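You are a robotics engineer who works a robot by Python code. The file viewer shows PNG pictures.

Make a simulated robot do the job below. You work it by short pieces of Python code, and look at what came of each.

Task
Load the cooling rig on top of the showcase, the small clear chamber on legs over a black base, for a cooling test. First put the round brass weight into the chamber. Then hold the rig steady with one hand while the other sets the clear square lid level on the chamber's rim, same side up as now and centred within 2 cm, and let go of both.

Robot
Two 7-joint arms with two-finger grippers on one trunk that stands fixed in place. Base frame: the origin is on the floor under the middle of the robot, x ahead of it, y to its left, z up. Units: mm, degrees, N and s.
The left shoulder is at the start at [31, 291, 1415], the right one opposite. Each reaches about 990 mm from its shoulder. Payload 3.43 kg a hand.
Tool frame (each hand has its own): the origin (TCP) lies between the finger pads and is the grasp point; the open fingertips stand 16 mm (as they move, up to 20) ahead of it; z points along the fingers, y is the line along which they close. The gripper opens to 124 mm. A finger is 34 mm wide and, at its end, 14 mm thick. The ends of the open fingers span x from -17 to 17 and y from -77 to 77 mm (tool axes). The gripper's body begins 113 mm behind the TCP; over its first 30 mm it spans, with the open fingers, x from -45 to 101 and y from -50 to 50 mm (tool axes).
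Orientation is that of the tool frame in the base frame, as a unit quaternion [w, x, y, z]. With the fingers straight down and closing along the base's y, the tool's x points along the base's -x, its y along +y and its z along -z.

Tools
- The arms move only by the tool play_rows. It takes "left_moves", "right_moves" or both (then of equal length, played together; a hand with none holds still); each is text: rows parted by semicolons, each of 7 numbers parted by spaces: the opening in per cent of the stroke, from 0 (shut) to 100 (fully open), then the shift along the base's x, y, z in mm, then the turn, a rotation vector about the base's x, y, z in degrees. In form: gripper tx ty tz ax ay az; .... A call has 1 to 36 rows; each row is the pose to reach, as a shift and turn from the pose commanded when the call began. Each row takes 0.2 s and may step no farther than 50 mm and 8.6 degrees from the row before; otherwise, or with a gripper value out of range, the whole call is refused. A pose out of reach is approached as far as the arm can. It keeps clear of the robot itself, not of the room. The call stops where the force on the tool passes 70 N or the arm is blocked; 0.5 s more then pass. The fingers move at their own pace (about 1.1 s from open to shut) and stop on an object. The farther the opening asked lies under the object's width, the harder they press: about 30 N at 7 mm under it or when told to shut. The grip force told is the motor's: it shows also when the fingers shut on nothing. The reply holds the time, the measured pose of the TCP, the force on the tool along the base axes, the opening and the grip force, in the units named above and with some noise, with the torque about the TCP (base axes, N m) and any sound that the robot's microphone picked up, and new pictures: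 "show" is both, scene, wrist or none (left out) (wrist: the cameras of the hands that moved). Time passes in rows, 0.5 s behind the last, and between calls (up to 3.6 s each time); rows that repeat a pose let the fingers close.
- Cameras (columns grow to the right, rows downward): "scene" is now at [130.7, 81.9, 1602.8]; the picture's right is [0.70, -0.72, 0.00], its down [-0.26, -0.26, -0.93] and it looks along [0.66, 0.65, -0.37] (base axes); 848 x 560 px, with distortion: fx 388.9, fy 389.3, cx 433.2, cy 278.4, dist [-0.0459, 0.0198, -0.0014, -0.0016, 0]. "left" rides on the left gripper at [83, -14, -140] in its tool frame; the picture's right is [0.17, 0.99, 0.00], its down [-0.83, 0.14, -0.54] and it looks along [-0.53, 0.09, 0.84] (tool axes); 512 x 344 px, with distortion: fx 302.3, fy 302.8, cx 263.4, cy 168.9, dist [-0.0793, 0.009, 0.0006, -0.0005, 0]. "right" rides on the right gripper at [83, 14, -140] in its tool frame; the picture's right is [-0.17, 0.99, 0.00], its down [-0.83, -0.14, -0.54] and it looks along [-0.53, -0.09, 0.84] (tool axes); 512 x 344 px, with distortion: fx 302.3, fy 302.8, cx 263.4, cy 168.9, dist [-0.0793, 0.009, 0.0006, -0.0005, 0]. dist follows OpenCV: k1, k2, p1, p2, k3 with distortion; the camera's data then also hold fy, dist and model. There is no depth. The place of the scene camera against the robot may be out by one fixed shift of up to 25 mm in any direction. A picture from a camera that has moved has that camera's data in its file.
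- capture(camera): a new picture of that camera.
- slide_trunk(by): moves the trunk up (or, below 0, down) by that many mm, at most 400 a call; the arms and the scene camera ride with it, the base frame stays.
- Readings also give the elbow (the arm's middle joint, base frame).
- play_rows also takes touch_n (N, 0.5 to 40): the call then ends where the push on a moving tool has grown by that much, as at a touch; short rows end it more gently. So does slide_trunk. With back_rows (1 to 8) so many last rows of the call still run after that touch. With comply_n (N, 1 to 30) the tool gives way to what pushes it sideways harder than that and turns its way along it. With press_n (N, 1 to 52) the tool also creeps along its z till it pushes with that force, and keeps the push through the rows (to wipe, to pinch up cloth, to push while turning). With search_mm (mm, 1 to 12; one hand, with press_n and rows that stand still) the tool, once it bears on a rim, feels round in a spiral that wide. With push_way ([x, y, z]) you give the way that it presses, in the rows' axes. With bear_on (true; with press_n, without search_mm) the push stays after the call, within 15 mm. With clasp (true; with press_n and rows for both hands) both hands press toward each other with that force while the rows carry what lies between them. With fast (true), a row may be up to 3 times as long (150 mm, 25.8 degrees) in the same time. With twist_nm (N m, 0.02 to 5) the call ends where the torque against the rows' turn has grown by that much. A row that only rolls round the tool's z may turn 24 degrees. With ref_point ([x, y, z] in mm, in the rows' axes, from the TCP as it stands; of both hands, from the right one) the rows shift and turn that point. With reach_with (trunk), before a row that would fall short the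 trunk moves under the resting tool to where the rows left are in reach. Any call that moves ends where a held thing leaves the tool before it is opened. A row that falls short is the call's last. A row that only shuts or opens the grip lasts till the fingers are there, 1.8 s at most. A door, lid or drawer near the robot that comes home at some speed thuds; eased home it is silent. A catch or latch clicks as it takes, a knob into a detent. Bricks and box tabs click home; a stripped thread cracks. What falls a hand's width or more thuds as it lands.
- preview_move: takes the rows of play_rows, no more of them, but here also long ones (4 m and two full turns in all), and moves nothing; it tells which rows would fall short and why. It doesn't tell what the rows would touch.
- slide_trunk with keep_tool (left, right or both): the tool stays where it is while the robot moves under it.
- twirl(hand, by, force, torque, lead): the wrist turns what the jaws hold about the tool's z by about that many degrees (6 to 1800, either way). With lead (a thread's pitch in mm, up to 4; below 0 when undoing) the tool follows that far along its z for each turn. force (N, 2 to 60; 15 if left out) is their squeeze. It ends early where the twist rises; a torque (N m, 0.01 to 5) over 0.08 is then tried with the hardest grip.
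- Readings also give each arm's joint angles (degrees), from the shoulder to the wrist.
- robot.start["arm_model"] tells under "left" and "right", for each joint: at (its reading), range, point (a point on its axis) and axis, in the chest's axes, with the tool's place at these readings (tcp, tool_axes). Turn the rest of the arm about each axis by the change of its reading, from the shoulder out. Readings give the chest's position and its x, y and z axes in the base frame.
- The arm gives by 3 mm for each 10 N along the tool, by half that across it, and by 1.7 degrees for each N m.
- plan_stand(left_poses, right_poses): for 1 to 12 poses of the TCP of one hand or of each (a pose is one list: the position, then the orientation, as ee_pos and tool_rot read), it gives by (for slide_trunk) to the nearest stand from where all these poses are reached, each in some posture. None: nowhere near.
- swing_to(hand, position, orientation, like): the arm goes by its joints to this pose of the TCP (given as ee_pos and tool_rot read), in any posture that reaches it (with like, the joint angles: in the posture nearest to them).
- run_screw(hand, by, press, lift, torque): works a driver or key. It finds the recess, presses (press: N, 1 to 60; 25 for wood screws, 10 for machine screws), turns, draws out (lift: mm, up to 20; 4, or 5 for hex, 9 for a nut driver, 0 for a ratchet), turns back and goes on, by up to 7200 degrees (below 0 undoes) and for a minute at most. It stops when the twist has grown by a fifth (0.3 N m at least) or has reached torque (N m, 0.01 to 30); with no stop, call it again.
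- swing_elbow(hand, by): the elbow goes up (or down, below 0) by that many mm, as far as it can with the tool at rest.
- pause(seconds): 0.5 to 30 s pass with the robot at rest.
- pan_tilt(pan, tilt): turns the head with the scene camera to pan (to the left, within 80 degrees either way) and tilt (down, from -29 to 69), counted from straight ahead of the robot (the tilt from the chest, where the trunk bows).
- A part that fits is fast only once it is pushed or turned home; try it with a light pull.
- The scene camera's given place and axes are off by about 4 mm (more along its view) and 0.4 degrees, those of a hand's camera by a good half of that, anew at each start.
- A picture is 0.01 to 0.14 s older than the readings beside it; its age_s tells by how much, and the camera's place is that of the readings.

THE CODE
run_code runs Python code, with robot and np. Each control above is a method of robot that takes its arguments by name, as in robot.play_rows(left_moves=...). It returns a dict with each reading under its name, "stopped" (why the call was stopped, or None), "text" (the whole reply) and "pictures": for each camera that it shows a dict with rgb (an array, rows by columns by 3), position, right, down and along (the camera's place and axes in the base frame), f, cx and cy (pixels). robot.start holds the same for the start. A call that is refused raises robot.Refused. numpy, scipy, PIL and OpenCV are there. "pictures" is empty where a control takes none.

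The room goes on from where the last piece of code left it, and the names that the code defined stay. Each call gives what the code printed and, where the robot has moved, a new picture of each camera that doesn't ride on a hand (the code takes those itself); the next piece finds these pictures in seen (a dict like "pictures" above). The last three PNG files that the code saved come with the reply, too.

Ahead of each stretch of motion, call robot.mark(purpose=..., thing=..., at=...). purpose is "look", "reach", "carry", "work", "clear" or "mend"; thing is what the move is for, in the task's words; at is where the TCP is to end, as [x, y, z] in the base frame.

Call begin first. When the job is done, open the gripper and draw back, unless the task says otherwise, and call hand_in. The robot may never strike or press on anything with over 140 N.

Request:
begin()

```text
The code runs in /workdir/runs/start0.
clock: 0.0
left_ee_pos: [475.3, 528.9, 1566.9]
left_tool_rot: [0.001, 0.0, 1.0, 0.0]
left_wrist_force: [-0.4, -1.2, -0.5]
left_moment: [-0.02, -0.02, -0.01]
left_finger_gap: 124.2
left_finger_force: 0.1
left_joint angles: [158.1, 0.0, 135.5, 55.3, -73.4, 115.2, 69.5]
left_elbow: [273.7, 315.4, 1711.4]
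right_ee_pos: [354.3, 24.4, 1629.4]
right_tool_rot: [-0.001, 0.001, 1.0, 0.001]
right_wrist_force: [0.0, -0.1, 0.7]
right_moment: [0.04, -0.04, -0.03]
right_finger_gap: 123.9
right_finger_force: 0.1
right_joint angles: [167.1, -2.9, -119.7, 60.0, 59.0, 115.2, -65.7]
right_elbow: [218.3, -245.5, 1751.2]
trunk travel left (down, up): [-559.0, 32.0]
chest position: [11.3, -0.6, 1419.7]
chest axes: [[0.9717, 0.0004, -0.2364], [-0.0004, 1.0, 0.0], [0.2364, 0.0001, 0.9717]]
head pan, tilt: [44.3, 21.7]
at 0 s; pictures: scene
```

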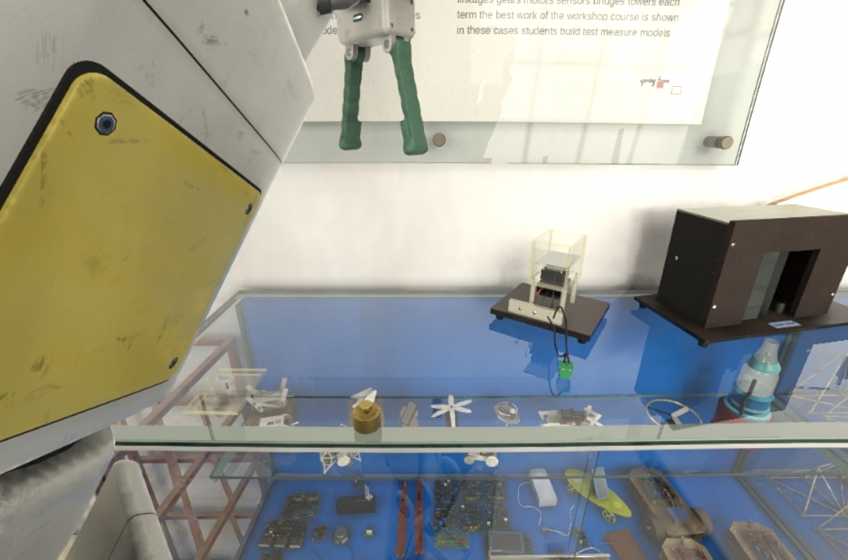

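```python
import json
from PIL import Image
s=robot.start
print(s.keys())
print(s['arm_model'])
pics={}
for c in ['scene','left','right']:
    r=robot.capture(camera=c)
    p=r['pictures'][c]
    pics[c]=p
    print(c,{k:v for k,v in p.items() if k!='rgb'})
    im=Image.fromarray(p['rgb'])
    im.resize((im.width*2,im.height*2),Image.LANCZOS).save(f'{c}0.png')
```

```text
dict_keys(['stopped', 'text', 'clock', 'left_ee_pos', 'left_tool_rot', 'left_wrist_force', 'left_moment', 'left_finger_gap', 'left_finger_force', 'left_joint angles', 'left_elbow', 'right_ee_pos', 'right_tool_rot', 'right_wrist_force', 'right_moment', 'right_finger_gap', 'right_finger_force', 'right_joint angles', 'right_elbow', 'trunk travel left (down, up)', 'chest position', 'chest axes', 'head pan, tilt', 'pictures', 'arm_model'])
{'left': {'at': [158.09, 0.04, 135.46, 55.33, -73.45, 115.16, 69.52], 'range': [[-66.0, 170.0], [-23.0, 147.0], [-147.0, 147.0], [2.0, 144.0], [-84.0, 84.0], [-115.0, 115.0], [-172.0, 172.0]], 'point': [[20.0, 216.1, 0.0], [20.0, 291.0, 0.0], [63.1, 291.1, 107.1], [184.8, 313.8, 348.5], [390.4, 459.7, 462.7], [357.6, 527.8, 489.8], [370.6, 527.8, 436.4]], 'axis': [[0.0, -1.0, 0.0], [-0.9278, 0.0, 0.3731], [-0.3731, -0.0008, -0.9278], [-0.6509, 0.7128, 0.2612], [0.0692, 0.3983, -0.9146], [-0.9101, -0.3503, -0.2214], [-0.2363, -0.0001, 0.9717]], 'slides': [False, False, False, False, False, False, False], 'tcp': [415.5, 527.8, 251.7], 'tool_axes': [[-0.9717, -0.0004, -0.2363], [-0.0004, 1.0, 0.0], [0.2363, 0.0001, -0.9717]]}, 'right': {'at': [167.12, -2.93, -119.71, 59.95, 58.99, 115.16, -65.66], 'range': [[-66.0, 170.0], [-23.0, 147.0], [-147.0, 147.0], [2.0, 144.0], [-84.0, 84.0], [-115.0, 115.0], [-172.0, 172.0]], 'point': [[20.0, -216.0, 0.0], [20.0, -291.0, 0.0], [45.7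, -285.1, 112.4], [120.9, -243.5, 369.7], [262.7, -42.5, 496.7], [225.7, 23.6, 522.9], [238.7, 23.8, 469.5]], 'axis': [[0.0, -1.0, 0.0], [0.9748, 0.0, -0.223], [0.2227, 0.0511, 0.9736], [-0.8523, 0.495, 0.169], [-0.0442, -0.3901, 0.9197], [-0.8857, -0.4105, -0.2167], [0.2365, 0.0027, -0.9716]], 'slides': [False, False, False, False, False, False, False], 'tcp': [283.6, 24.3, 284.9], 'tool_axes': [[-0.9716, 0.0019, -0.2365], [0.0012, 1.0, 0.003], [0.2365, 0.0027, -0.9716]]}}
scene {'position': array([ 130.7,   81.9, 1602.8]), 'right': array([ 0.6991, -0.7151,  0.    ]), 'down': array([-0.2648, -0.2588, -0.9289]), 'along': array([ 0.6642,  0.6494, -0.3703]), 'f': 388.9, 'cx': 433.2, 'cy': 278.4, 'fy': 389.3, 'dist': array([-0.0459,  0.0198, -0.0014, -0.0016,  0.    ]), 'model': 'radial', 'age_s': 0.088}
left {'position': array([ 393.3,  513.4, 1705.5]), 'right': array([-0.1687,  0.9856, -0.001 ]), 'down': array([0.8303, 0.1427, 0.5388]), 'along': array([ 0.5312,  0.0901, -0.8425]), 'f': 302.3, 'cx': 263.4, 'cy': 168.9, 'fy': 302.8, 'dist': array([-0.0793,  0.009 ,  0.0006, -0.0005,  0.    ]), 'model': 'radial', 'age_s': 0.092}
right {'position': array([ 272.4,   37.4, 1769.5]), 'right': array([0.1675, 0.9858, 0.0031]), 'down': array([ 0.8305, -0.1428,  0.5384]), 'along': array([ 0.5312, -0.0875, -0.8427]), 'f': 302.3, 'cx': 263.4, 'cy': 168.9, 'fy': 302.8, 'dist': array([-0.0793,  0.009 ,  0.0006, -0.0005,  0.    ]), 'model': 'radial', 'age_s': 0.089}
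at 0 s; pictures: scene0.png, left0.png, right0.png
```

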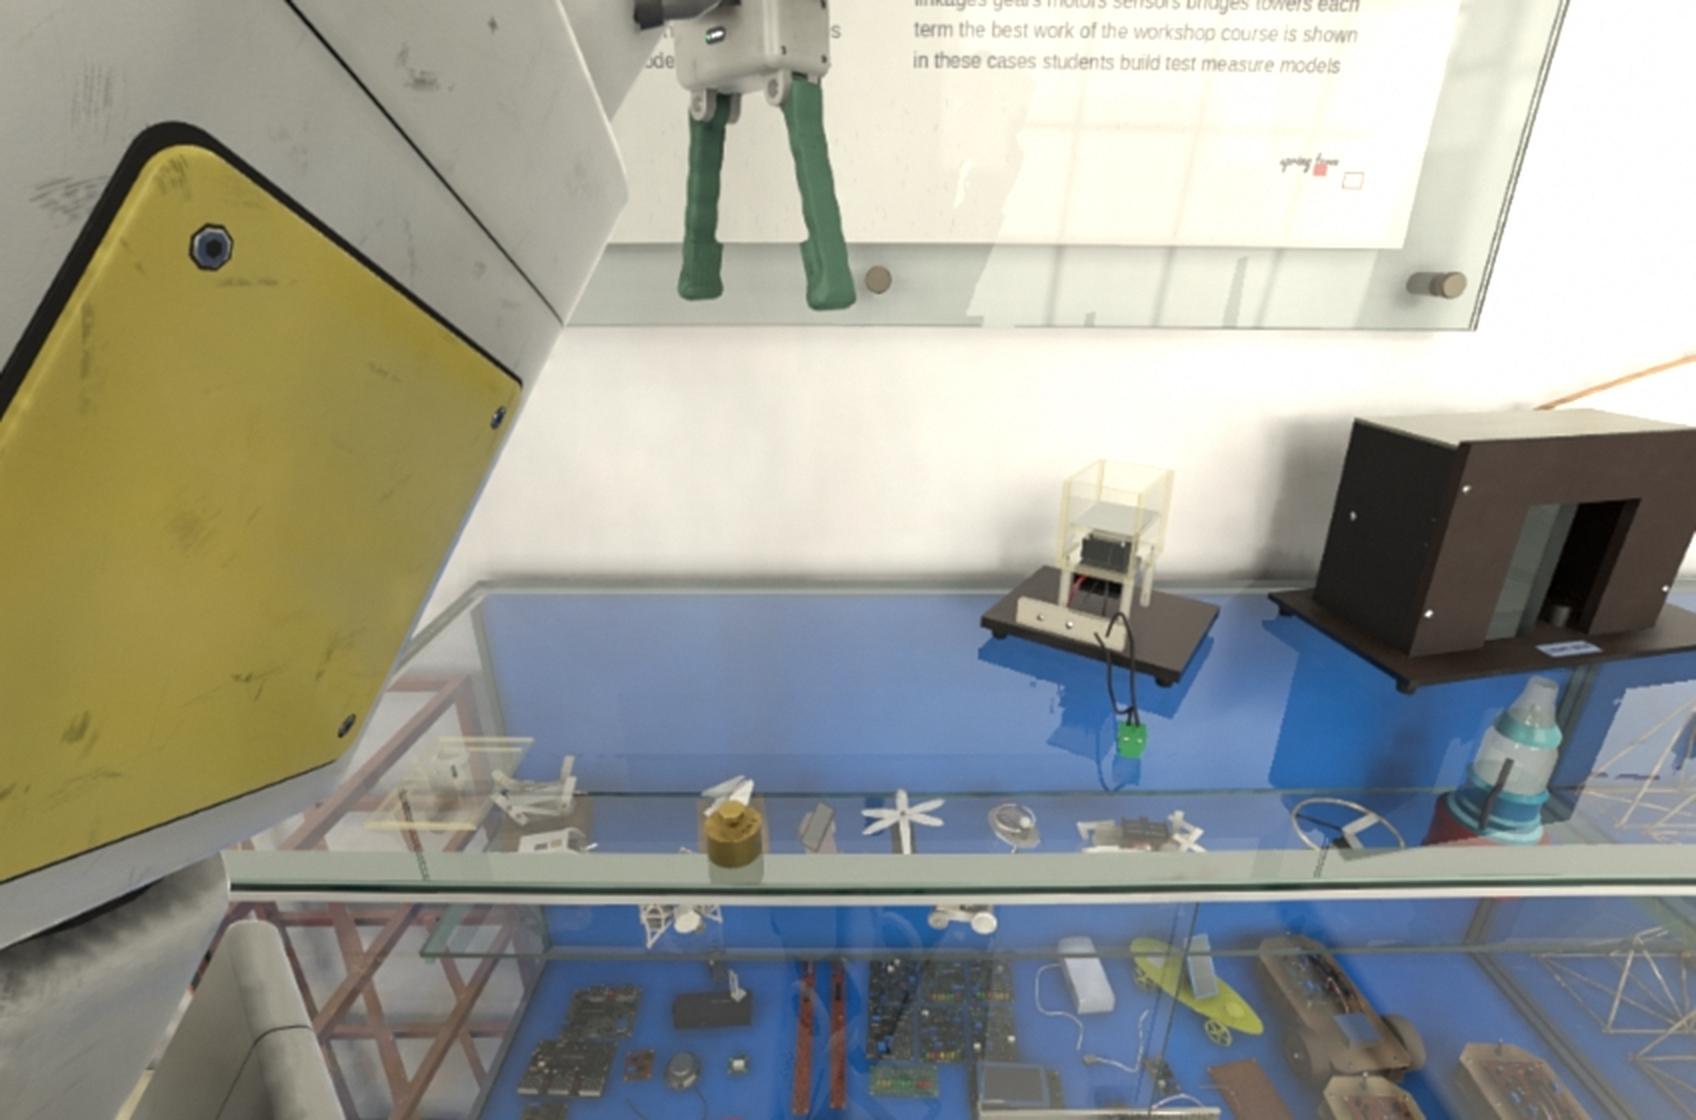

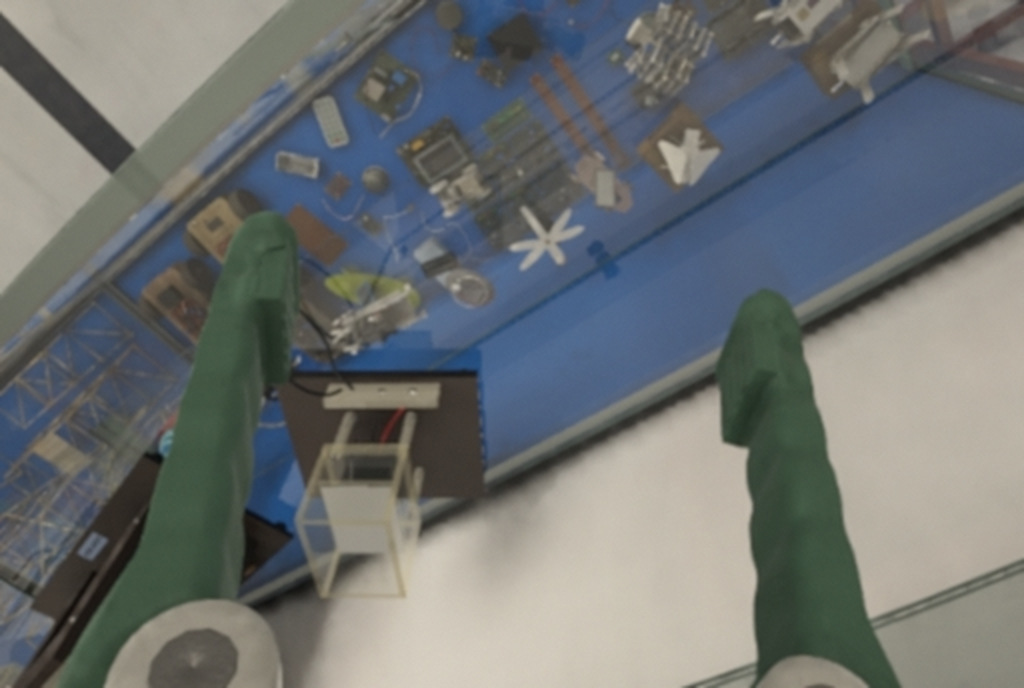

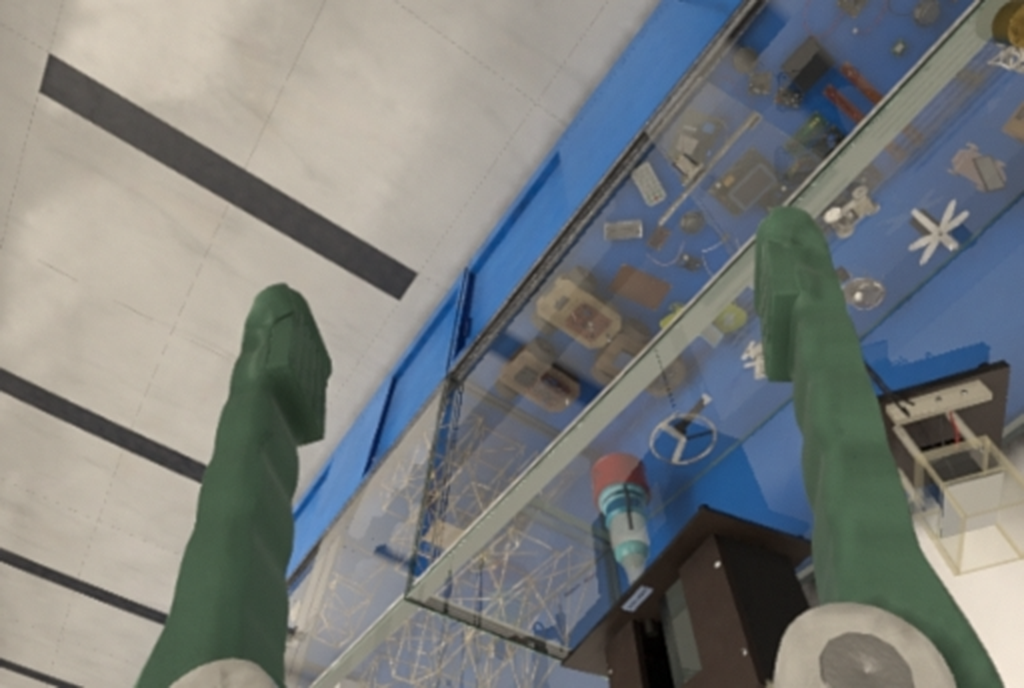

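```python
import cv2
from scipy.spatial.transform import Rotation as Rot
def ray(p,u,v):
    K=np.array([[p['f'],0,p['cx']],[0,p.get('fy',p['f']),p['cy']],[0,0,1]])
    x,y=cv2.undistortPointsIter(np.array([[[u,v]]],float),K,np.array(p['dist'],float),None,None,(cv2.TERM_CRITERIA_COUNT|cv2.TERM_CRITERIA_EPS,50,1e-9))[0,0]
    d=x*np.array(p['right'])+y*np.array(p['down'])+np.array(p['along'])
    return np.array(p['position'],float),d/np.linalg.norm(d)
def proj(p,X):
    X=np.atleast_2d(np.array(X,float))-np.array(p['position'])
    C=np.stack([X@p['right'],X@p['down'],X@p['along']],1)
    K=np.array([[p['f'],0,p['cx']],[0,p.get('fy',p['f']),p['cy']],[0,0,1]])
    uv,_=cv2.projectPoints(C,np.zeros(3),np.zeros(3),K,np.array(p['dist'],float))
    return uv[:,0,:]
def onz(p,u,v,z):
    o,d=ray(p,u,v); return o+d*(z-o[2])/d[2]
def tri(*obs):
    A=np.zeros((3,3));b=np.zeros(3);R=[]
    for p,u,v in obs:
        o,d=ray(p,u,v);M=np.eye(3)-np.outer(d,d);A+=M;b+=M@o;R.append((o,M))
    X=np.linalg.solve(A,b)
    return X,[float(np.linalg.norm(M@(X-o))) for o,M in R]
def crop(p,x0,y0,x1,y1,k,name,grid=10,gain=None):
    im=p['rgb'][y0:y1,x0:x1]
    im=cv2.resize(im,None,fx=k,fy=k,interpolation=cv2.INTER_CUBIC)
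    if gain:
        f=im.astype(float);lo,hi=np.percentile(f,1),np.percentile(f,99.5);im=np.clip((f-lo)/(hi-lo)*255,0,255).astype(np.uint8)
    im=np.ascontiguousarray(im)
    if grid:
        for x in range((x0//grid+1)*grid,x1,grid):
            X=int((x-x0+0.5)*k);cv2.line(im,(X,0),(X,8),(255,0,0),1);cv2.putText(im,str(x),(X-12,20),0,0.4,(255,0,0),1)
        for y in range((y0//grid+1)*grid,y1,grid):
            Y=int((y-y0+0.5)*k);cv2.line(im,(0,Y),(8,Y),(255,0,0),1);cv2.putText(im,str(y),(10,Y+4),0,0.4,(255,0,0),1)
    Image.fromarray(im).save(name)
    return im
def avgcap(c,n=6):
    ps=[robot.capture(camera=c)['pictures'][c] for i in range(n)]
    p=dict(ps[-1]);p['rgb']=np.mean([q['rgb'].astype(float) for q in ps],0).round().astype(np.uint8)
    return p
S0=avgcap('scene');L0=avgcap('left');R0=avgcap('right')
crop(S0,160,345,310,445,8,'a.png')
crop(S0,480,220,620,390,7,'b.png')
crop(S0,335,375,400,445,12,'c.png')
```

```text
at 0 s; pictures: a.png, b.png, c.png
```

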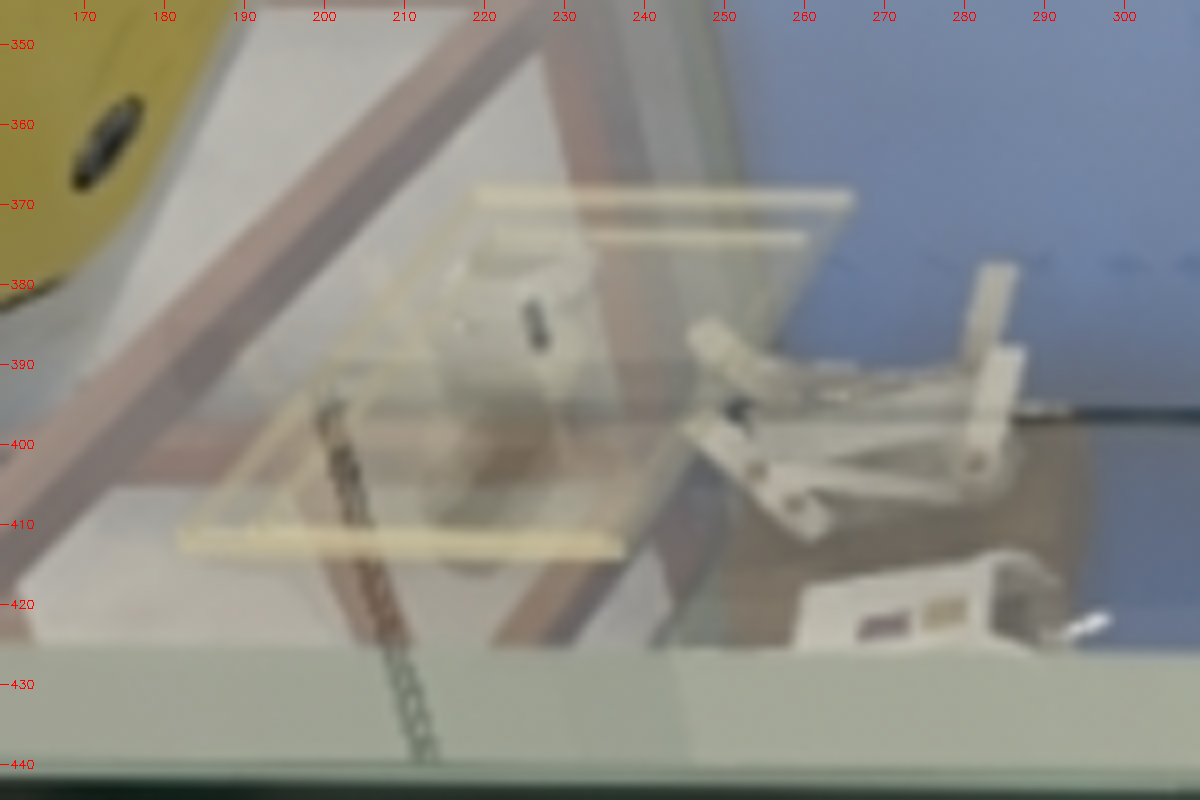

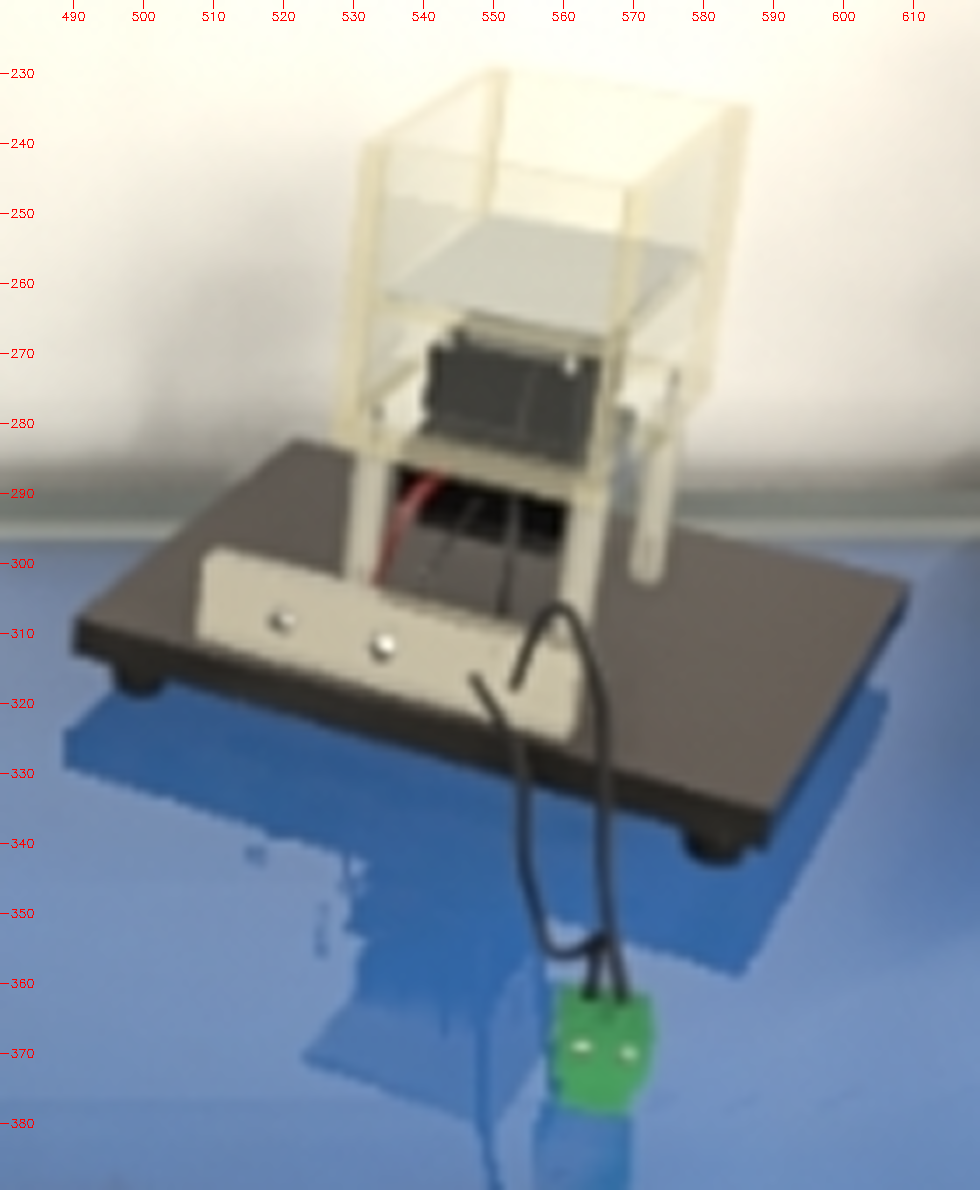

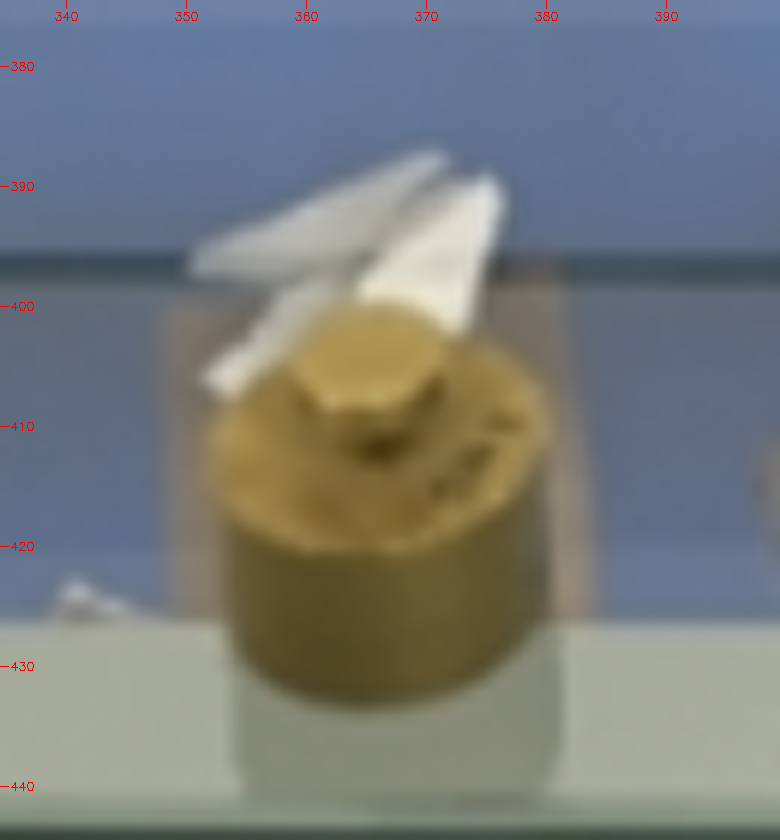

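```python
crop(L0,125,165,260,310,8,'a.png')
crop(R0,425,170,512,300,8,'b.png')
crop(R0,470,0,512,45,16,'c.png')
```

```text
at 0 s; pictures: a.png, b.png, c.png
```

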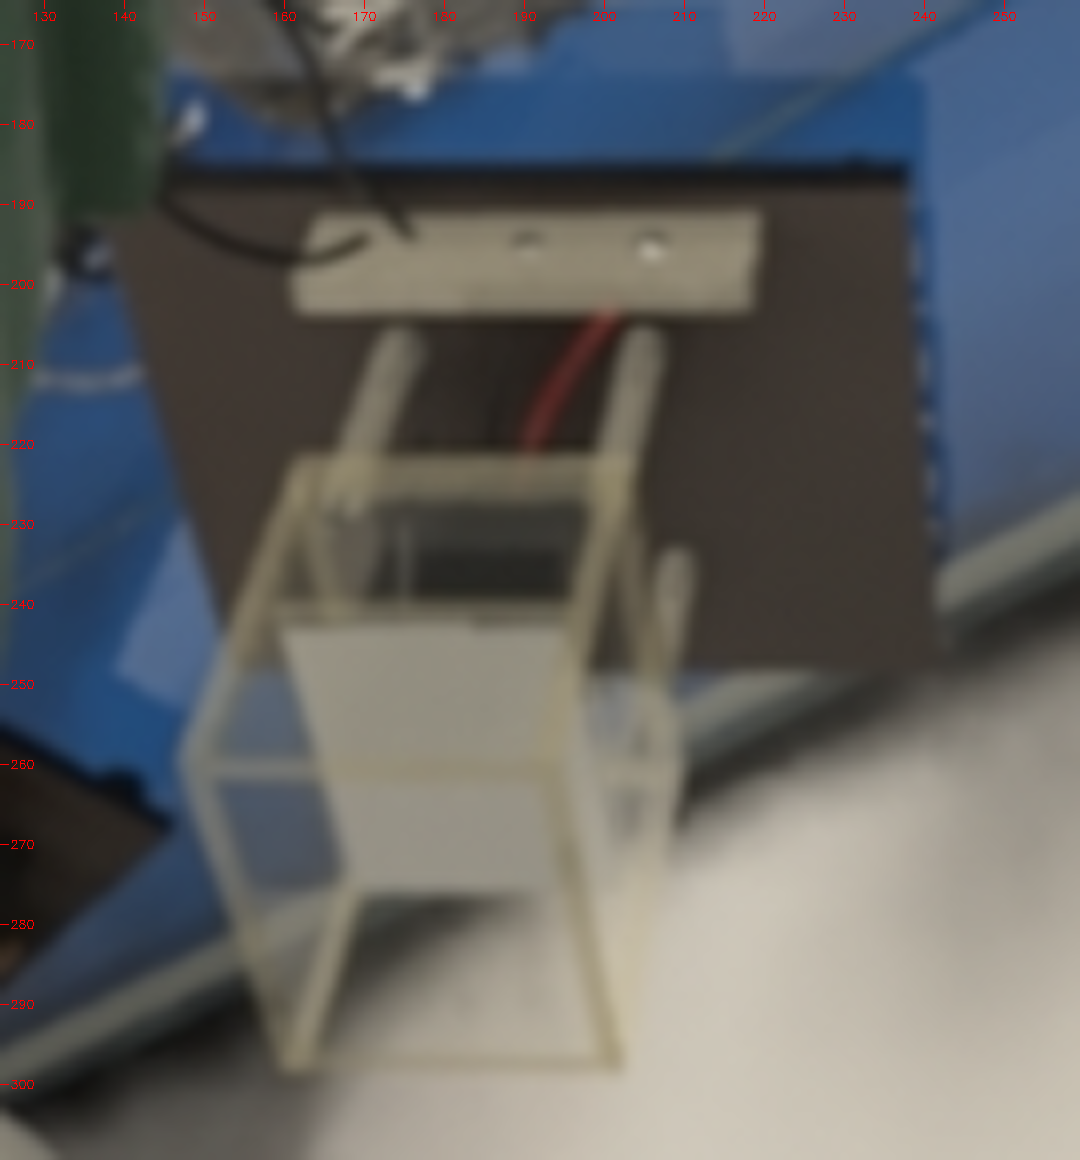

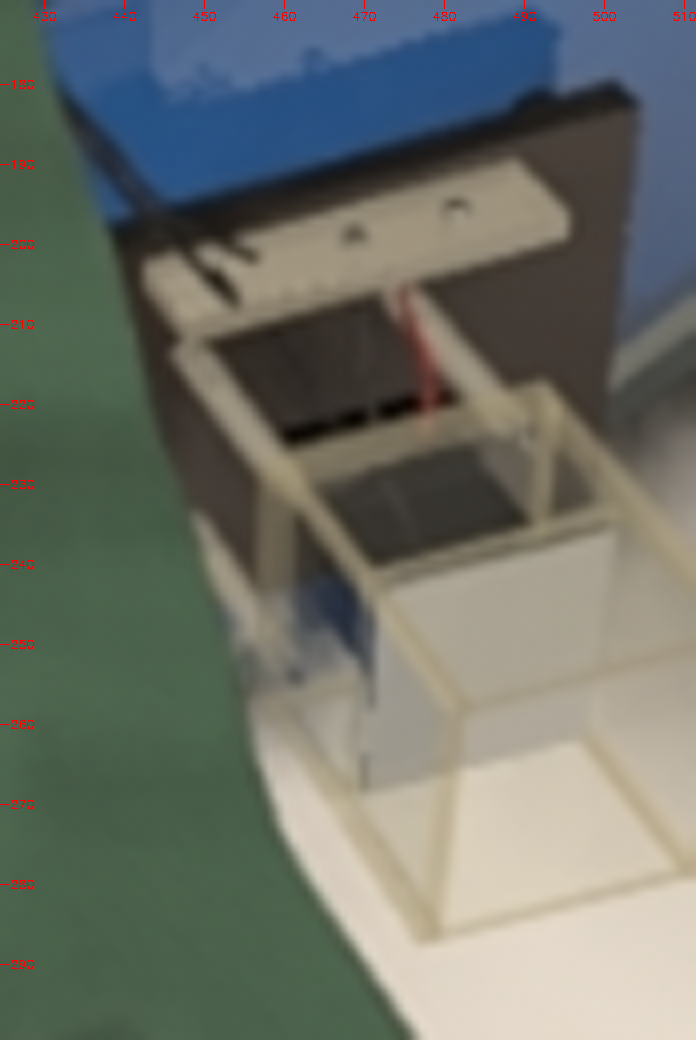

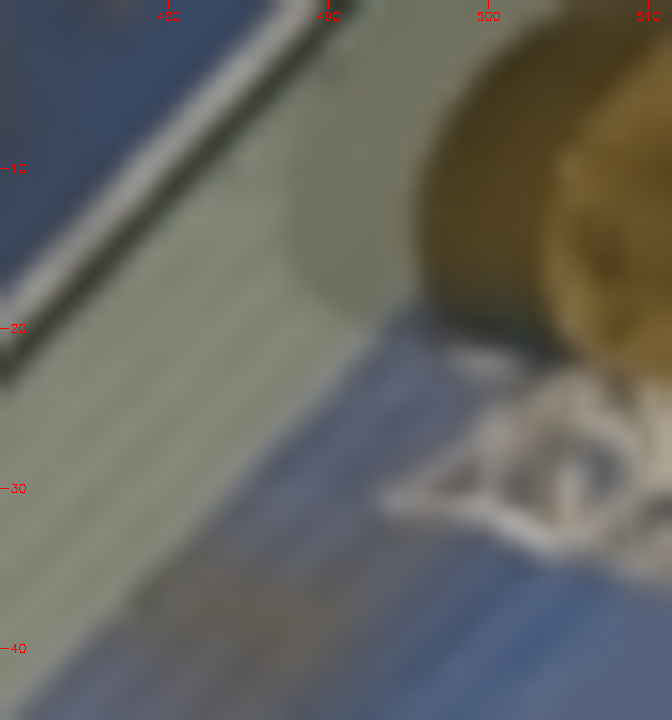

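```python
np.set_printoptions(precision=1,suppress=True)
C={'baseFL':((490.5,308),(238,188),(504,182.5)),
'baseBL':((521.5,282.3),(242.5,248),None),
'panTL':((509,298),(218.5,203.5),(495.5,199)),
'panBL':((507.7,310.5),(219.7,191),(489,189.3)),
'panBR':((560.5,325),(164,191.3),(442.3,202.5)),
'led1':((520,308.3),(205.8,195.3),(481.5,195.8)),
'led2':((534.3,311.8),(190.5,195.3),(468.8,199)),
'topFL':((531.5,240),(195,260),None),
'topFR':((570.5,246.5),(147.3,260),(481,258)),
'topBR':((586.5,234.5),(160,298.5),(476.5,287)),
'topBL':((549.5,229.5),(202.5,298.5),None),
'plFR':((566.5,267),(159.5,242.5),(472,242.5)),
'plBR':((579,256.5),(168,276),(470,268.5)),
'botFL':((527,283),(204,221.3),(492.5,217)),
}
for k,(a,b,c) in C.items():
    if c:
        X,e=tri((L0,*b),(R0,*c));print(k,'LR',X,np.array(e),'scene err',proj(S0,X)[0]-a)
from scipy.optimize import least_squares
def adj(p,t,r):
    q=dict(p);R=Rot.from_rotvec(np.radians(r))
    q['position']=np.array(p['position'])+t
    for k in ['right','down','along']:q[k]=R.apply(p[k])
    return q
keys=list(C)
X0=np.array([tri(*[(p,*o) for p,o in zip((S0,L0,R0),C[k]) if o])[0] for k in keys])
def res(x):
    cams=[adj(p,x[6*i:6*i+3],x[6*i+3:6*i+6]) for i,p in enumerate((S0,L0,R0))]
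    X=x[18:].reshape(-1,3);r=[]
    for k,Xk in zip(keys,X):
        for p,o in zip(cams,C[k]):
            if o:r+=list((proj(p,Xk)[0]-o)/0.6)
    r+=list(x[0:3]/13)+list(x[3:6]/0.3)+list(x[6:9]/2)+list(x[9:12]/0.2)+list(x[12:15]/2)+list(x[15:18]/0.2)
    return np.array(r)
sol=least_squares(res,np.r_[np.zeros(18),X0.ravel()])
print(np.round(sol.x[:18].reshape(3,6),2).tolist(),sol.cost)
for k,X in zip(keys,sol.x[18:].reshape(-1,3)):print(k,X)
Sa=adj(S0,sol.x[:3],sol.x[3:6])
```

```text
baseFL LR [ 743.3  523.  1230.9] [0.7 0.7] scene err [-4.6  2.7]
panTL LR [ 764.9  490.5 1258.3] [1.2 1.2] scene err [-3.8  2.5]
panBL LR [ 755.4  488.7 1232.7] [0.7 0.7] scene err [-5.2  2.7]
panBR LR [ 774.9  380.3 1232.8] [0.8 0.8] scene err [-6.7  2.2]
led1 LR [ 760.2  463.9 1245.6] [0.8 0.8] scene err [-5.8  2.3]
led2 LR [ 764.8  434.9 1245.6] [1.2 1.2] scene err [-6.7  2.5]
topFR LR [ 801.2  392.8 1380.5] [0.5 0.5] scene err [-6.8  4.5]
topBR LR [ 905.4  410.  1378.4] [1.4 1.4] scene err [-7.2  4.9]
plFR LR [ 805.5  400.1 1336. ] [1. 1.] scene err [-8.1  4.6]
plBR LR [ 892.9  414.4 1337.6] [1.2 1.2] scene err [-7.   2.2]
botFL LR [ 786.6  469.2 1289.6] [0.4 0.4] scene err [-6.2  3.6]
[[7.26, 14.94, -13.79, -0.05, -0.0, 0.12], [-0.09, -0.11, -0.1, 0.04, 0.06, -0.03], [-0.08, -0.24, 0.43, -0.02, -0.05, -0.02]] 9.879991627971268
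baseFL [ 743.5  523.  1230.7]
baseBL [ 907.3  552.9 1231.7]
panTL [ 764.6  491.2 1257.7]
panBL [ 755.6  488.5 1232.5]
panBR [ 775.1  380.3 1232.4]
led1 [ 760.9  463.8 1244.6]
led2 [ 765.6  434.4 1245. ]
topFL [ 788.3  468.9 1379.2]
topFR [ 800.9  392.9 1380.5]
topBR [ 905.3  409.6 1378.9]
topBL [ 891.5  486.4 1378.2]
plFR [ 806.   399.4 1336.4]
plBR [ 894.9  414.4 1335.4]
botFL [ 786.8  468.8 1289.7]
at 0 s; pictures: none, as the robot has not moved
```

```python
La=adj(L0,sol.x[6:9],sol.x[9:12]);Ra=adj(R0,sol.x[12:15],sol.x[15:18])
for n,uv in {'bFL':(490.5,308),'bFR':(590,335.3),'bBR':(609.5,303),'bBL':(521.5,282.3)}.items(): print(n,onz(Sa,*uv,1231.5))
for z in (1210,1214,1218,1222):
    print('z',z)
    print(' foot',onz(Sa,581.5,343,z),onz(Sa,499.5,319.3,z),'base low',onz(Sa,589,341,z))
    print(' weight front',onz(Sa,365.5,433.6,z), 'L',onz(Sa,353.5,425,z),'R',onz(Sa,379.5,424,z), 'Rcam',onz(Ra,495.3,13,z))
    print(' lid',[onz(Sa,*uv,z+6) for uv in [(181.5,411),(237.5,412),(266.5,368.5),(219,368)]])
    # front edge of showcase
    a,b=onz(Sa,200,425.3,z),onz(Sa,400,426.5,z); n=np.cross(b-a,[0,0,1]);n/=np.linalg.norm(n)
    print(' strip inner edge',a,b,n,(onz(Ra,478,38,z)-a)@n)
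```

```text
bFL [ 742.1  522.2 1231.5]
bFR [ 778.   323.  1231.5]
bBR [ 941.8  351.7 1231.5]
bBL [ 909.1  553.3 1231.5]
z 1210
 foot [ 777.6  335.9 1210. ] [ 748.4  502.1 1210. ] base low [ 794.4  328.8 1210. ]
 weight front [ 358.7  438.3 1210. ] L [ 356.7  462.8 1210. ] R [ 382.8  439.3 1210. ] Rcam [ 375.5  433.4 1210. ]
 lid [array([ 196.9,  650.3, 1216. ]), array([ 252.6,  592.7, 1216. ]), array([ 327. ,  666.3, 1216. ]), array([ 271.5,  723.1, 1216. ])]
 strip inner edge [ 207.7  609.5 1210. ] [ 399.4  415.9 1210. ] [-0.7 -0.7  0. ] -5.685958698583448
z 1214
 foot [ 770.9  333.4 1214. ] [ 742.   497.9 1214. ] base low [ 787.5  326.4 1214. ]
 weight front [ 356.4  434.7 1214. ] L [ 354.4  459.  1214. ] R [ 380.3  435.7 1214. ] Rcam [ 374.8  430.6 1214. ]
 lid [array([ 196.3,  644.3, 1220. ]), array([ 251.4,  587.3, 1220. ]), array([ 325. ,  660.2, 1220. ]), array([ 270. ,  716.4, 1220. ])]
 strip inner edge [ 207.  604. 1214.] [ 396.6  412.5 1214. ] [-0.7 -0.7  0. ] -7.426384333179429
z 1218
 foot [ 764.1  330.9 1218. ] [ 735.6  493.6 1218. ] base low [ 780.6  323.9 1218. ]
 weight front [ 354.   431.1 1218. ] L [ 352.1  455.1 1218. ] R [ 377.7  432.1 1218. ] Rcam [ 374.   427.7 1218. ]
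 lid [array([ 195.6,  638.4, 1224. ]), array([ 250.2,  582. , 1224. ]), array([ 323. ,  654.1, 1224. ]), array([ 268.6,  709.7, 1224. ])]
 strip inner edge [ 206.2  598.6 1218. ] [ 393.8  409.1 1218. ] [-0.7 -0.7  0. ] -9.166809967775523
z 1222
 foot [ 757.4  328.4 1222. ] [ 729.1  489.3 1222. ] base low [ 773.6  321.5 1222. ]
 weight front [ 351.7  427.5 1222. ] L [ 349.8  451.2 1222. ] R [ 375.1  428.5 1222. ] Rcam [ 373.3  424.9 1222. ]
 lid [array([ 195. ,  632.5, 1228. ]), array([ 248.9,  576.7, 1228. ]), array([ 320.9,  648. , 1228. ]), array([ 267.2,  703. , 1228. ])]
 strip inner edge [ 205.5  593.2 1222. ] [ 391.1  405.8 1222. ] [-0.7 -0.7  0. ] -10.907235602371426
at 0 s; pictures: none, as the robot has not moved
```

```python
def Rt(yaw,tilt,roll=0):
    # fingers down, tilted forward by tilt (toward heading yaw); roll about tool z
    R0_=np.array([[-1,0,0],[0,1,0],[0,0,-1]],float)
    return Rot.from_euler('z',yaw,degrees=True)*Rot.from_euler('y',-tilt,degrees=True)*Rot.from_matrix(R0_)*Rot.from_euler('z',roll,degrees=True)
def q(R):
    x,y,z,w=R.as_quat();return [float(w),float(x),float(y),float(z)]
def fromq(a): return Rot.from_quat([a[1],a[2],a[3],a[0]])
print(Rt(0,45).as_matrix().round(2).tolist())
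for tilt in (0,15,30,45,60,75):
  for roll in (0,180):
    r=robot.plan_stand(left_poses=[[846,440,1380]+q(Rt(10,tilt,roll)),[846,440,1440]+q(Rt(10,tilt,roll))])
    print('L',tilt,roll,r['text'])
print(r.keys())
for tilt in (45,60,75,90):
  for roll in (0,90,-90,180):
    r=robot.plan_stand(right_poses=[[795,340,1230]+q(Rt(40,tilt,roll))])
    print('R',tilt,roll,r['text'])
```

```text
[[-0.71, 0.0, 0.71], [0.0, 1.0, 0.0], [-0.71, 0.0, -0.71]]
L 0 0 by: None
L 0 180 by: None
L 15 0 by: None
L 15 180 by: None
L 30 0 by: None
L 30 180 by: None
L 45 0 by: 0.0
L 45 180 by: 0.0
L 60 0 by: -100.0
L 60 180 by: -100.0
L 75 0 by: 0.0
L 75 180 by: 0.0
dict_keys(['stopped', 'text', 'by', 'pictures'])
R 45 0 by: None
R 45 90 by: None
R 45 -90 by: None
R 45 180 by: None
R 60 0 by: None
R 60 90 by: None
R 60 -90 by: None
R 60 180 by: None
R 75 0 by: None
R 75 90 by: None
R 75 -90 by: None
R 75 180 by: None
R 90 0 by: None
R 90 90 by: None
R 90 -90 by: None
R 90 180 by: None
at 0 s; pictures: scene
```

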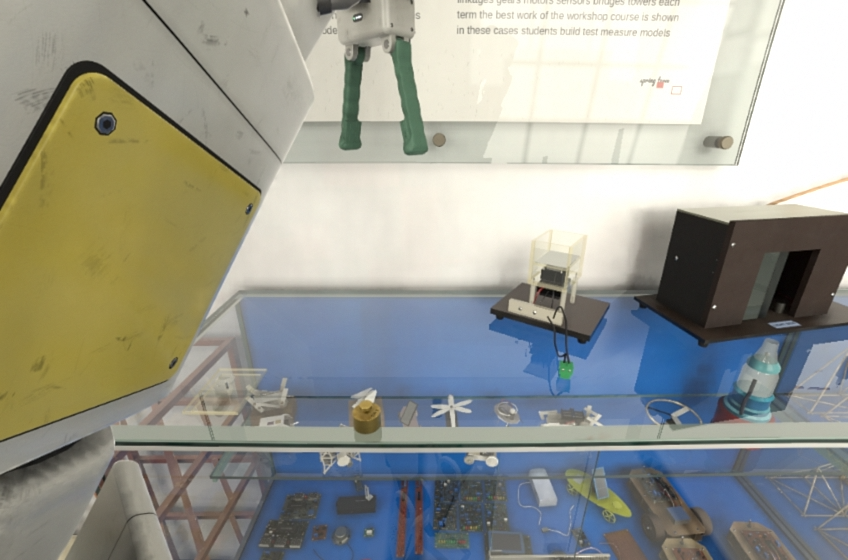

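```python
S0b=avgcap('scene',16)
crop(S0b,175,360,275,425,13,'a.png',gain=True)
```

```text
at 0 s; pictures: a.png
```

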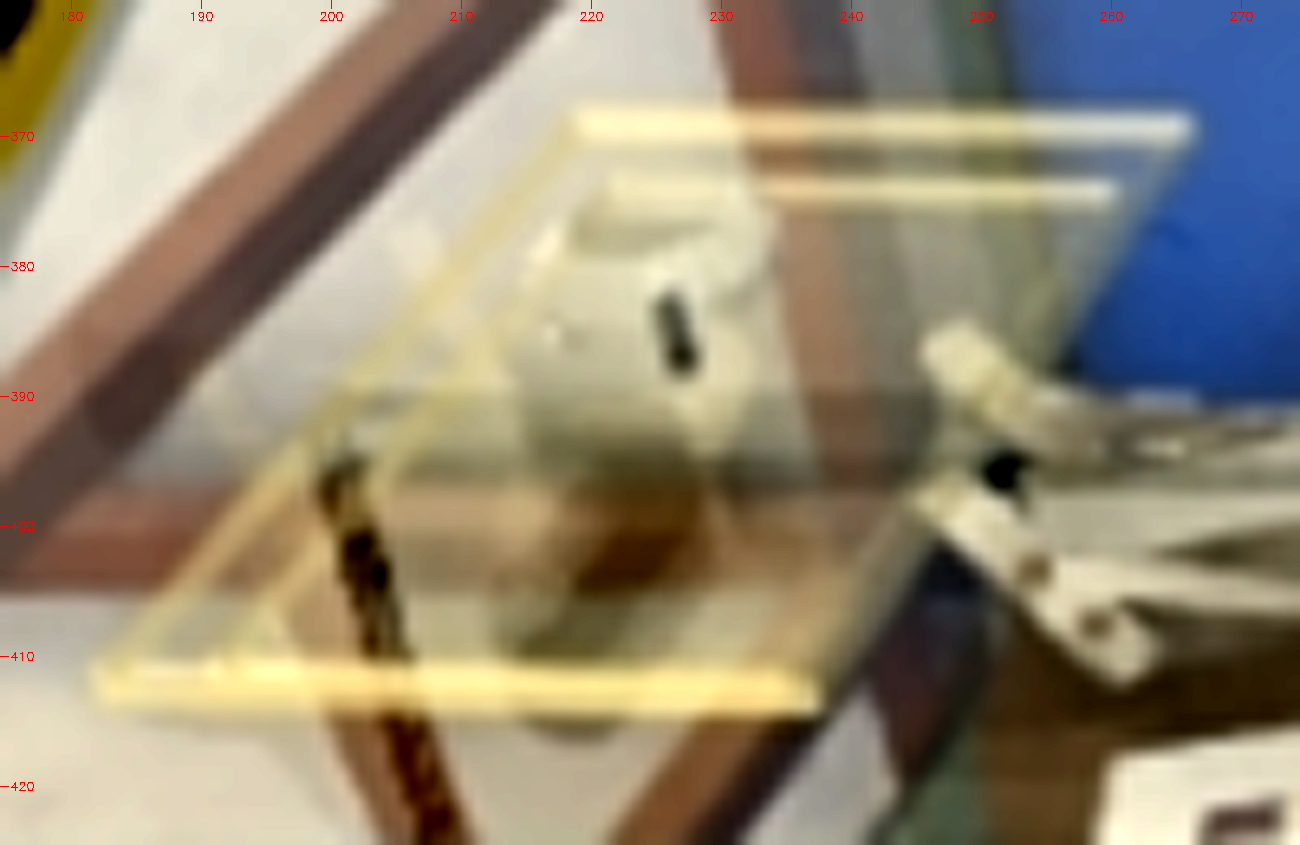

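```python
AM=s['arm_model']
chest0=(np.array(s['chest position']),np.array(s['chest axes']).T)
def fk(hand,qd,chest=None,allp=False):
    chest=chest or chest0
    m=AM[hand];R=np.eye(3);t=np.zeros(3);P=[]
    for i in range(7):
        a=np.array(m['axis'][i]);p=np.array(m['point'][i])
        P.append(R@p+t)
        Ri=Rot.from_rotvec(a/np.linalg.norm(a)*np.radians(qd[i]-m['at'][i])).as_matrix()
        t=R@(p-Ri@p)+t;R=R@Ri
    tcp=R@np.array(m['tcp'])+t;Rm=R@np.array(m['tool_axes']).T
    c,Rc=chest
    if allp:return Rc@tcp+c,Rc@Rm,[Rc@p+c for p in P]
    return Rc@tcp+c,Rc@Rm
for h in ('left','right'):
    p,R,P=fk(h,s[h+'_joint angles'],allp=True);print(p,R.round(2).tolist(),np.array(P))
from scipy.optimize import minimize
for tgt in ([778,323,1231],[801,393,1340],[775,380,1250]):
    tgt=np.array(tgt,float);best=None
    for k in range(8):
        rg=np.array(AM['right']['range']);x0=np.random.uniform(rg[:,0],rg[:,1])
        r=least_squares(lambda x:fk('right',x)[0]-tgt,x0,bounds=(rg[:,0],rg[:,1]))
        if best is None or r.cost<best.cost:best=r
    print(tgt,np.linalg.norm(best.fun),best.x,fk('right',best.x)[0],fk('right',best.x)[1][:,2].round(2).tolist())
```

```text
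[ 474.7  526.8 1566.3] [[-1.0, 0.0, 0.0], [0.0, 1.0, -0.0], [-0.0, -0.0, -1.0]] [[  30.6  215.5 1415. ]
 [  30.6  290.4 1415. ]
 [  97.8  290.5 1508.9]
 [ 273.1  313.  1714.7]
 [ 500.   458.7 1777.3]
 [ 474.6  526.8 1811.4]
 [ 474.6  526.8 1756.4]]
[ 354.3   23.5 1629.3] [[-1.0, 0.0, -0.0], [0.0, 1.0, 0.0], [0.0, 0.0, -1.0]] [[  30.8 -216.6 1415. ]
 [  30.9 -291.6 1415. ]
 [  82.4 -285.7 1518.1]
 [ 216.4 -244.2 1750.3]
 [ 384.1  -43.1 1840. ]
 [ 354.4   23.  1874.3]
 [ 354.3   23.1 1819.3]]
[ 778.  323. 1231.] 8.29400091133338 [ 89.8 -23.  -90.   27.6   0.   -5.2 133.6] [ 772.4  317.1 1232.4] [0.68, 0.71, -0.17]
[ 801.  393. 1340.] 62.80538679799112 [ 98.1 -23.  -90.   31.6   0.   -5.1  84.1] [ 760.3  345.3 1344. ] [0.65, 0.76, -0.06]
[ 775.  380. 1250.] 45.40478496784908 [ 91.2 -23.  -90.   31.6   0.   -5.1  56.3] [ 746.2  345.5 1256.4] [0.63, 0.76, -0.14]
at 0 s; pictures: none, as the robot has not moved
```

```python
for z,tilt in ((1232,80),(1232,70),(1232,88),(1340,85),(1340,95)):
  for d in (-40,-20,0,20,40,70,100):
    P=np.array([778,323,z])+d*np.array([0.77,0.64,0])
    r=robot.plan_stand(right_poses=[list(P)+q(Rt(45,tilt,0))])
    print(z,tilt,d,P,r['text'])
```

```text
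1232 80 -40 [ 747.2  297.4 1232. ] by: -200.0
1232 80 -20 [ 762.6  310.2 1232. ] by: -200.0
1232 80 0 [ 778.  323. 1232.] by: -100.0
1232 80 20 [ 793.4  335.8 1232. ] by: None
1232 80 40 [ 808.8  348.6 1232. ] by: None
1232 80 70 [ 831.9  367.8 1232. ] by: None
1232 80 100 [ 855.  387. 1232.] by: None
1232 70 -40 [ 747.2  297.4 1232. ] by: -100.0
1232 70 -20 [ 762.6  310.2 1232. ] by: None
1232 70 0 [ 778.  323. 1232.] by: None
1232 70 20 [ 793.4  335.8 1232. ] by: None
1232 70 40 [ 808.8  348.6 1232. ] by: None
1232 70 70 [ 831.9  367.8 1232. ] by: None
1232 70 100 [ 855.  387. 1232.] by: None
1232 88 -40 [ 747.2  297.4 1232. ] by: -200.0
1232 88 -20 [ 762.6  310.2 1232. ] by: -200.0
1232 88 0 [ 778.  323. 1232.] by: -100.0
1232 88 20 [ 793.4  335.8 1232. ] by: None
1232 88 40 [ 808.8  348.6 1232. ] by: None
1232 88 70 [ 831.9  367.8 1232. ] by: None
1232 88 100 [ 855.  387. 1232.] by: None
1340 85 -40 [ 747.2  297.4 1340. ] by: -100.0
1340 85 -20 [ 762.6  310.2 1340. ] by: -100.0
1340 85 0 [ 778.  323. 1340.] by: None
1340 85 20 [ 793.4  335.8 1340. ] by: None
1340 85 40 [ 808.8  348.6 1340. ] by: None
1340 85 70 [ 831.9  367.8 1340. ] by: None
1340 85 100 [ 855.  387. 1340.] by: None
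1340 95 -40 [ 747.2  297.4 1340. ] by: -100.0
1340 95 -20 [ 762.6  310.2 1340. ] by: -100.0
1340 95 0 [ 778.  323. 1340.] by: -100.0
1340 95 20 [ 793.4  335.8 1340. ] by: None
1340 95 40 [ 808.8  348.6 1340. ] by: None
1340 95 70 [ 831.9  367.8 1340. ] by: None
1340 95 100 [ 855.  387. 1340.] by: None
at 0 s; pictures: scene
```

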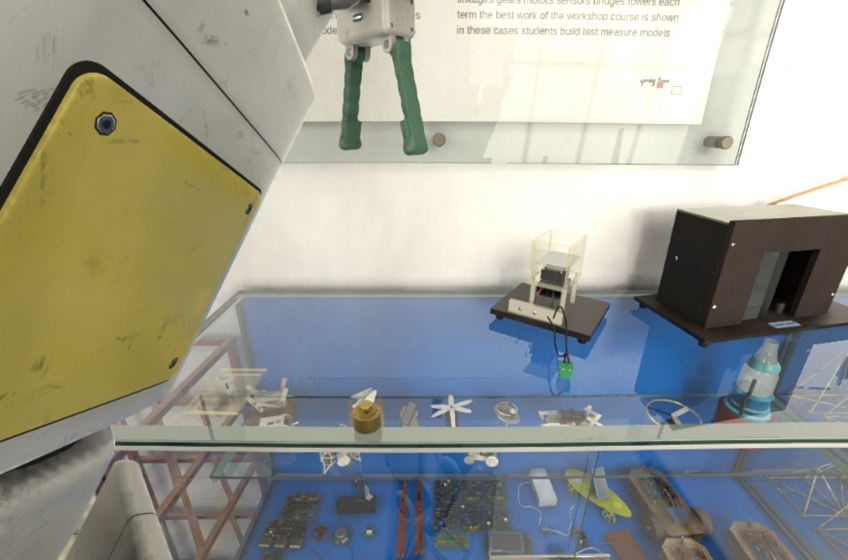

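```python
import time
t0=time.time()
for z in (1450,1400,1350,1300,1250,1200,1100,1000,900):
    lo,hi=950,1350;by=None
    for i in range(7):
        m=(lo+hi)/2
        r=robot.plan_stand(right_poses=[[m,-291,z]+q(Rt(0,90,0))])
        if r['by'] is None:hi=m
        else:lo=m;by=r['by']
    print(z,lo,by,round(time.time()-t0))
```

```text
1450 1009.375 -100.0 1
1400 1018.75 -100.0 2
1350 1025.0 -200.0 3
1300 1034.375 -200.0 4
1250 1046.875 -300.0 5
1200 1059.375 -400.0 5
1100 1090.625 -500.0 6
1000 1112.5 -500.0 7
900 1118.75 -500.0 8
at 0 s; pictures: scene
```

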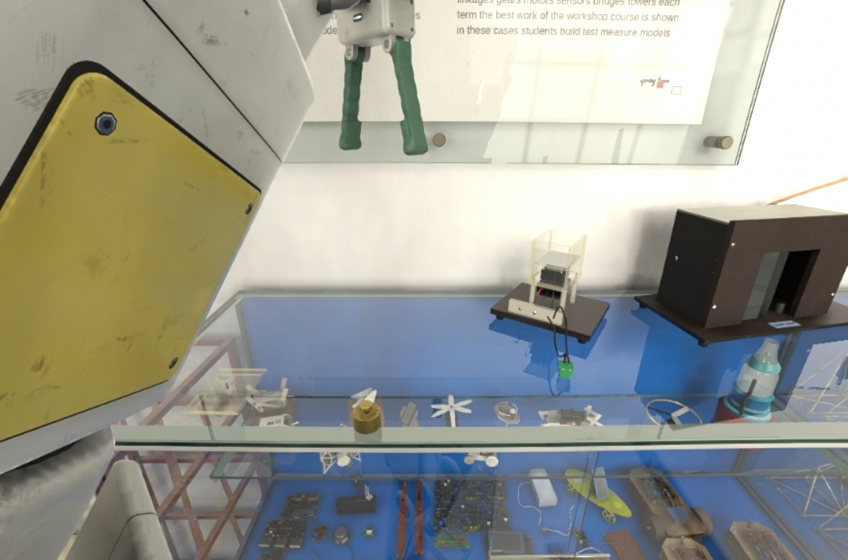

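```python
im=crop(S0b,325,20,445,165,8,'a.png')
p0=np.array(s['left_ee_pos']);Rl=fromq(s['left_tool_rot'])
def draw(im,p,pts,x0,y0,k,col=(255,0,0),closed=True):
    uv=(proj(p,pts)-[x0,y0]+0.5)*k
    cv2.polylines(im,[np.round(uv*16).astype(np.int32)],closed,col,1,cv2.LINE_AA,4)
for sy in (1,-1):
    for yy,col in ((62,(255,0,0)),(77,(0,0,255))):
        draw(im,Sa,p0+Rl.apply([[-17,sy*yy,16],[17,sy*yy,16],[17,sy*yy,-20],[-17,sy*yy,-20]]),325,20,8,col)
Image.fromarray(im).save('a.png')
crop(L0,330,130,450,344,5,'b.png',gain=True)
crop(R0,60,130,190,344,5,'c.png',gain=True)
```

```text
at 0 s; pictures: a.png, b.png, c.png
```

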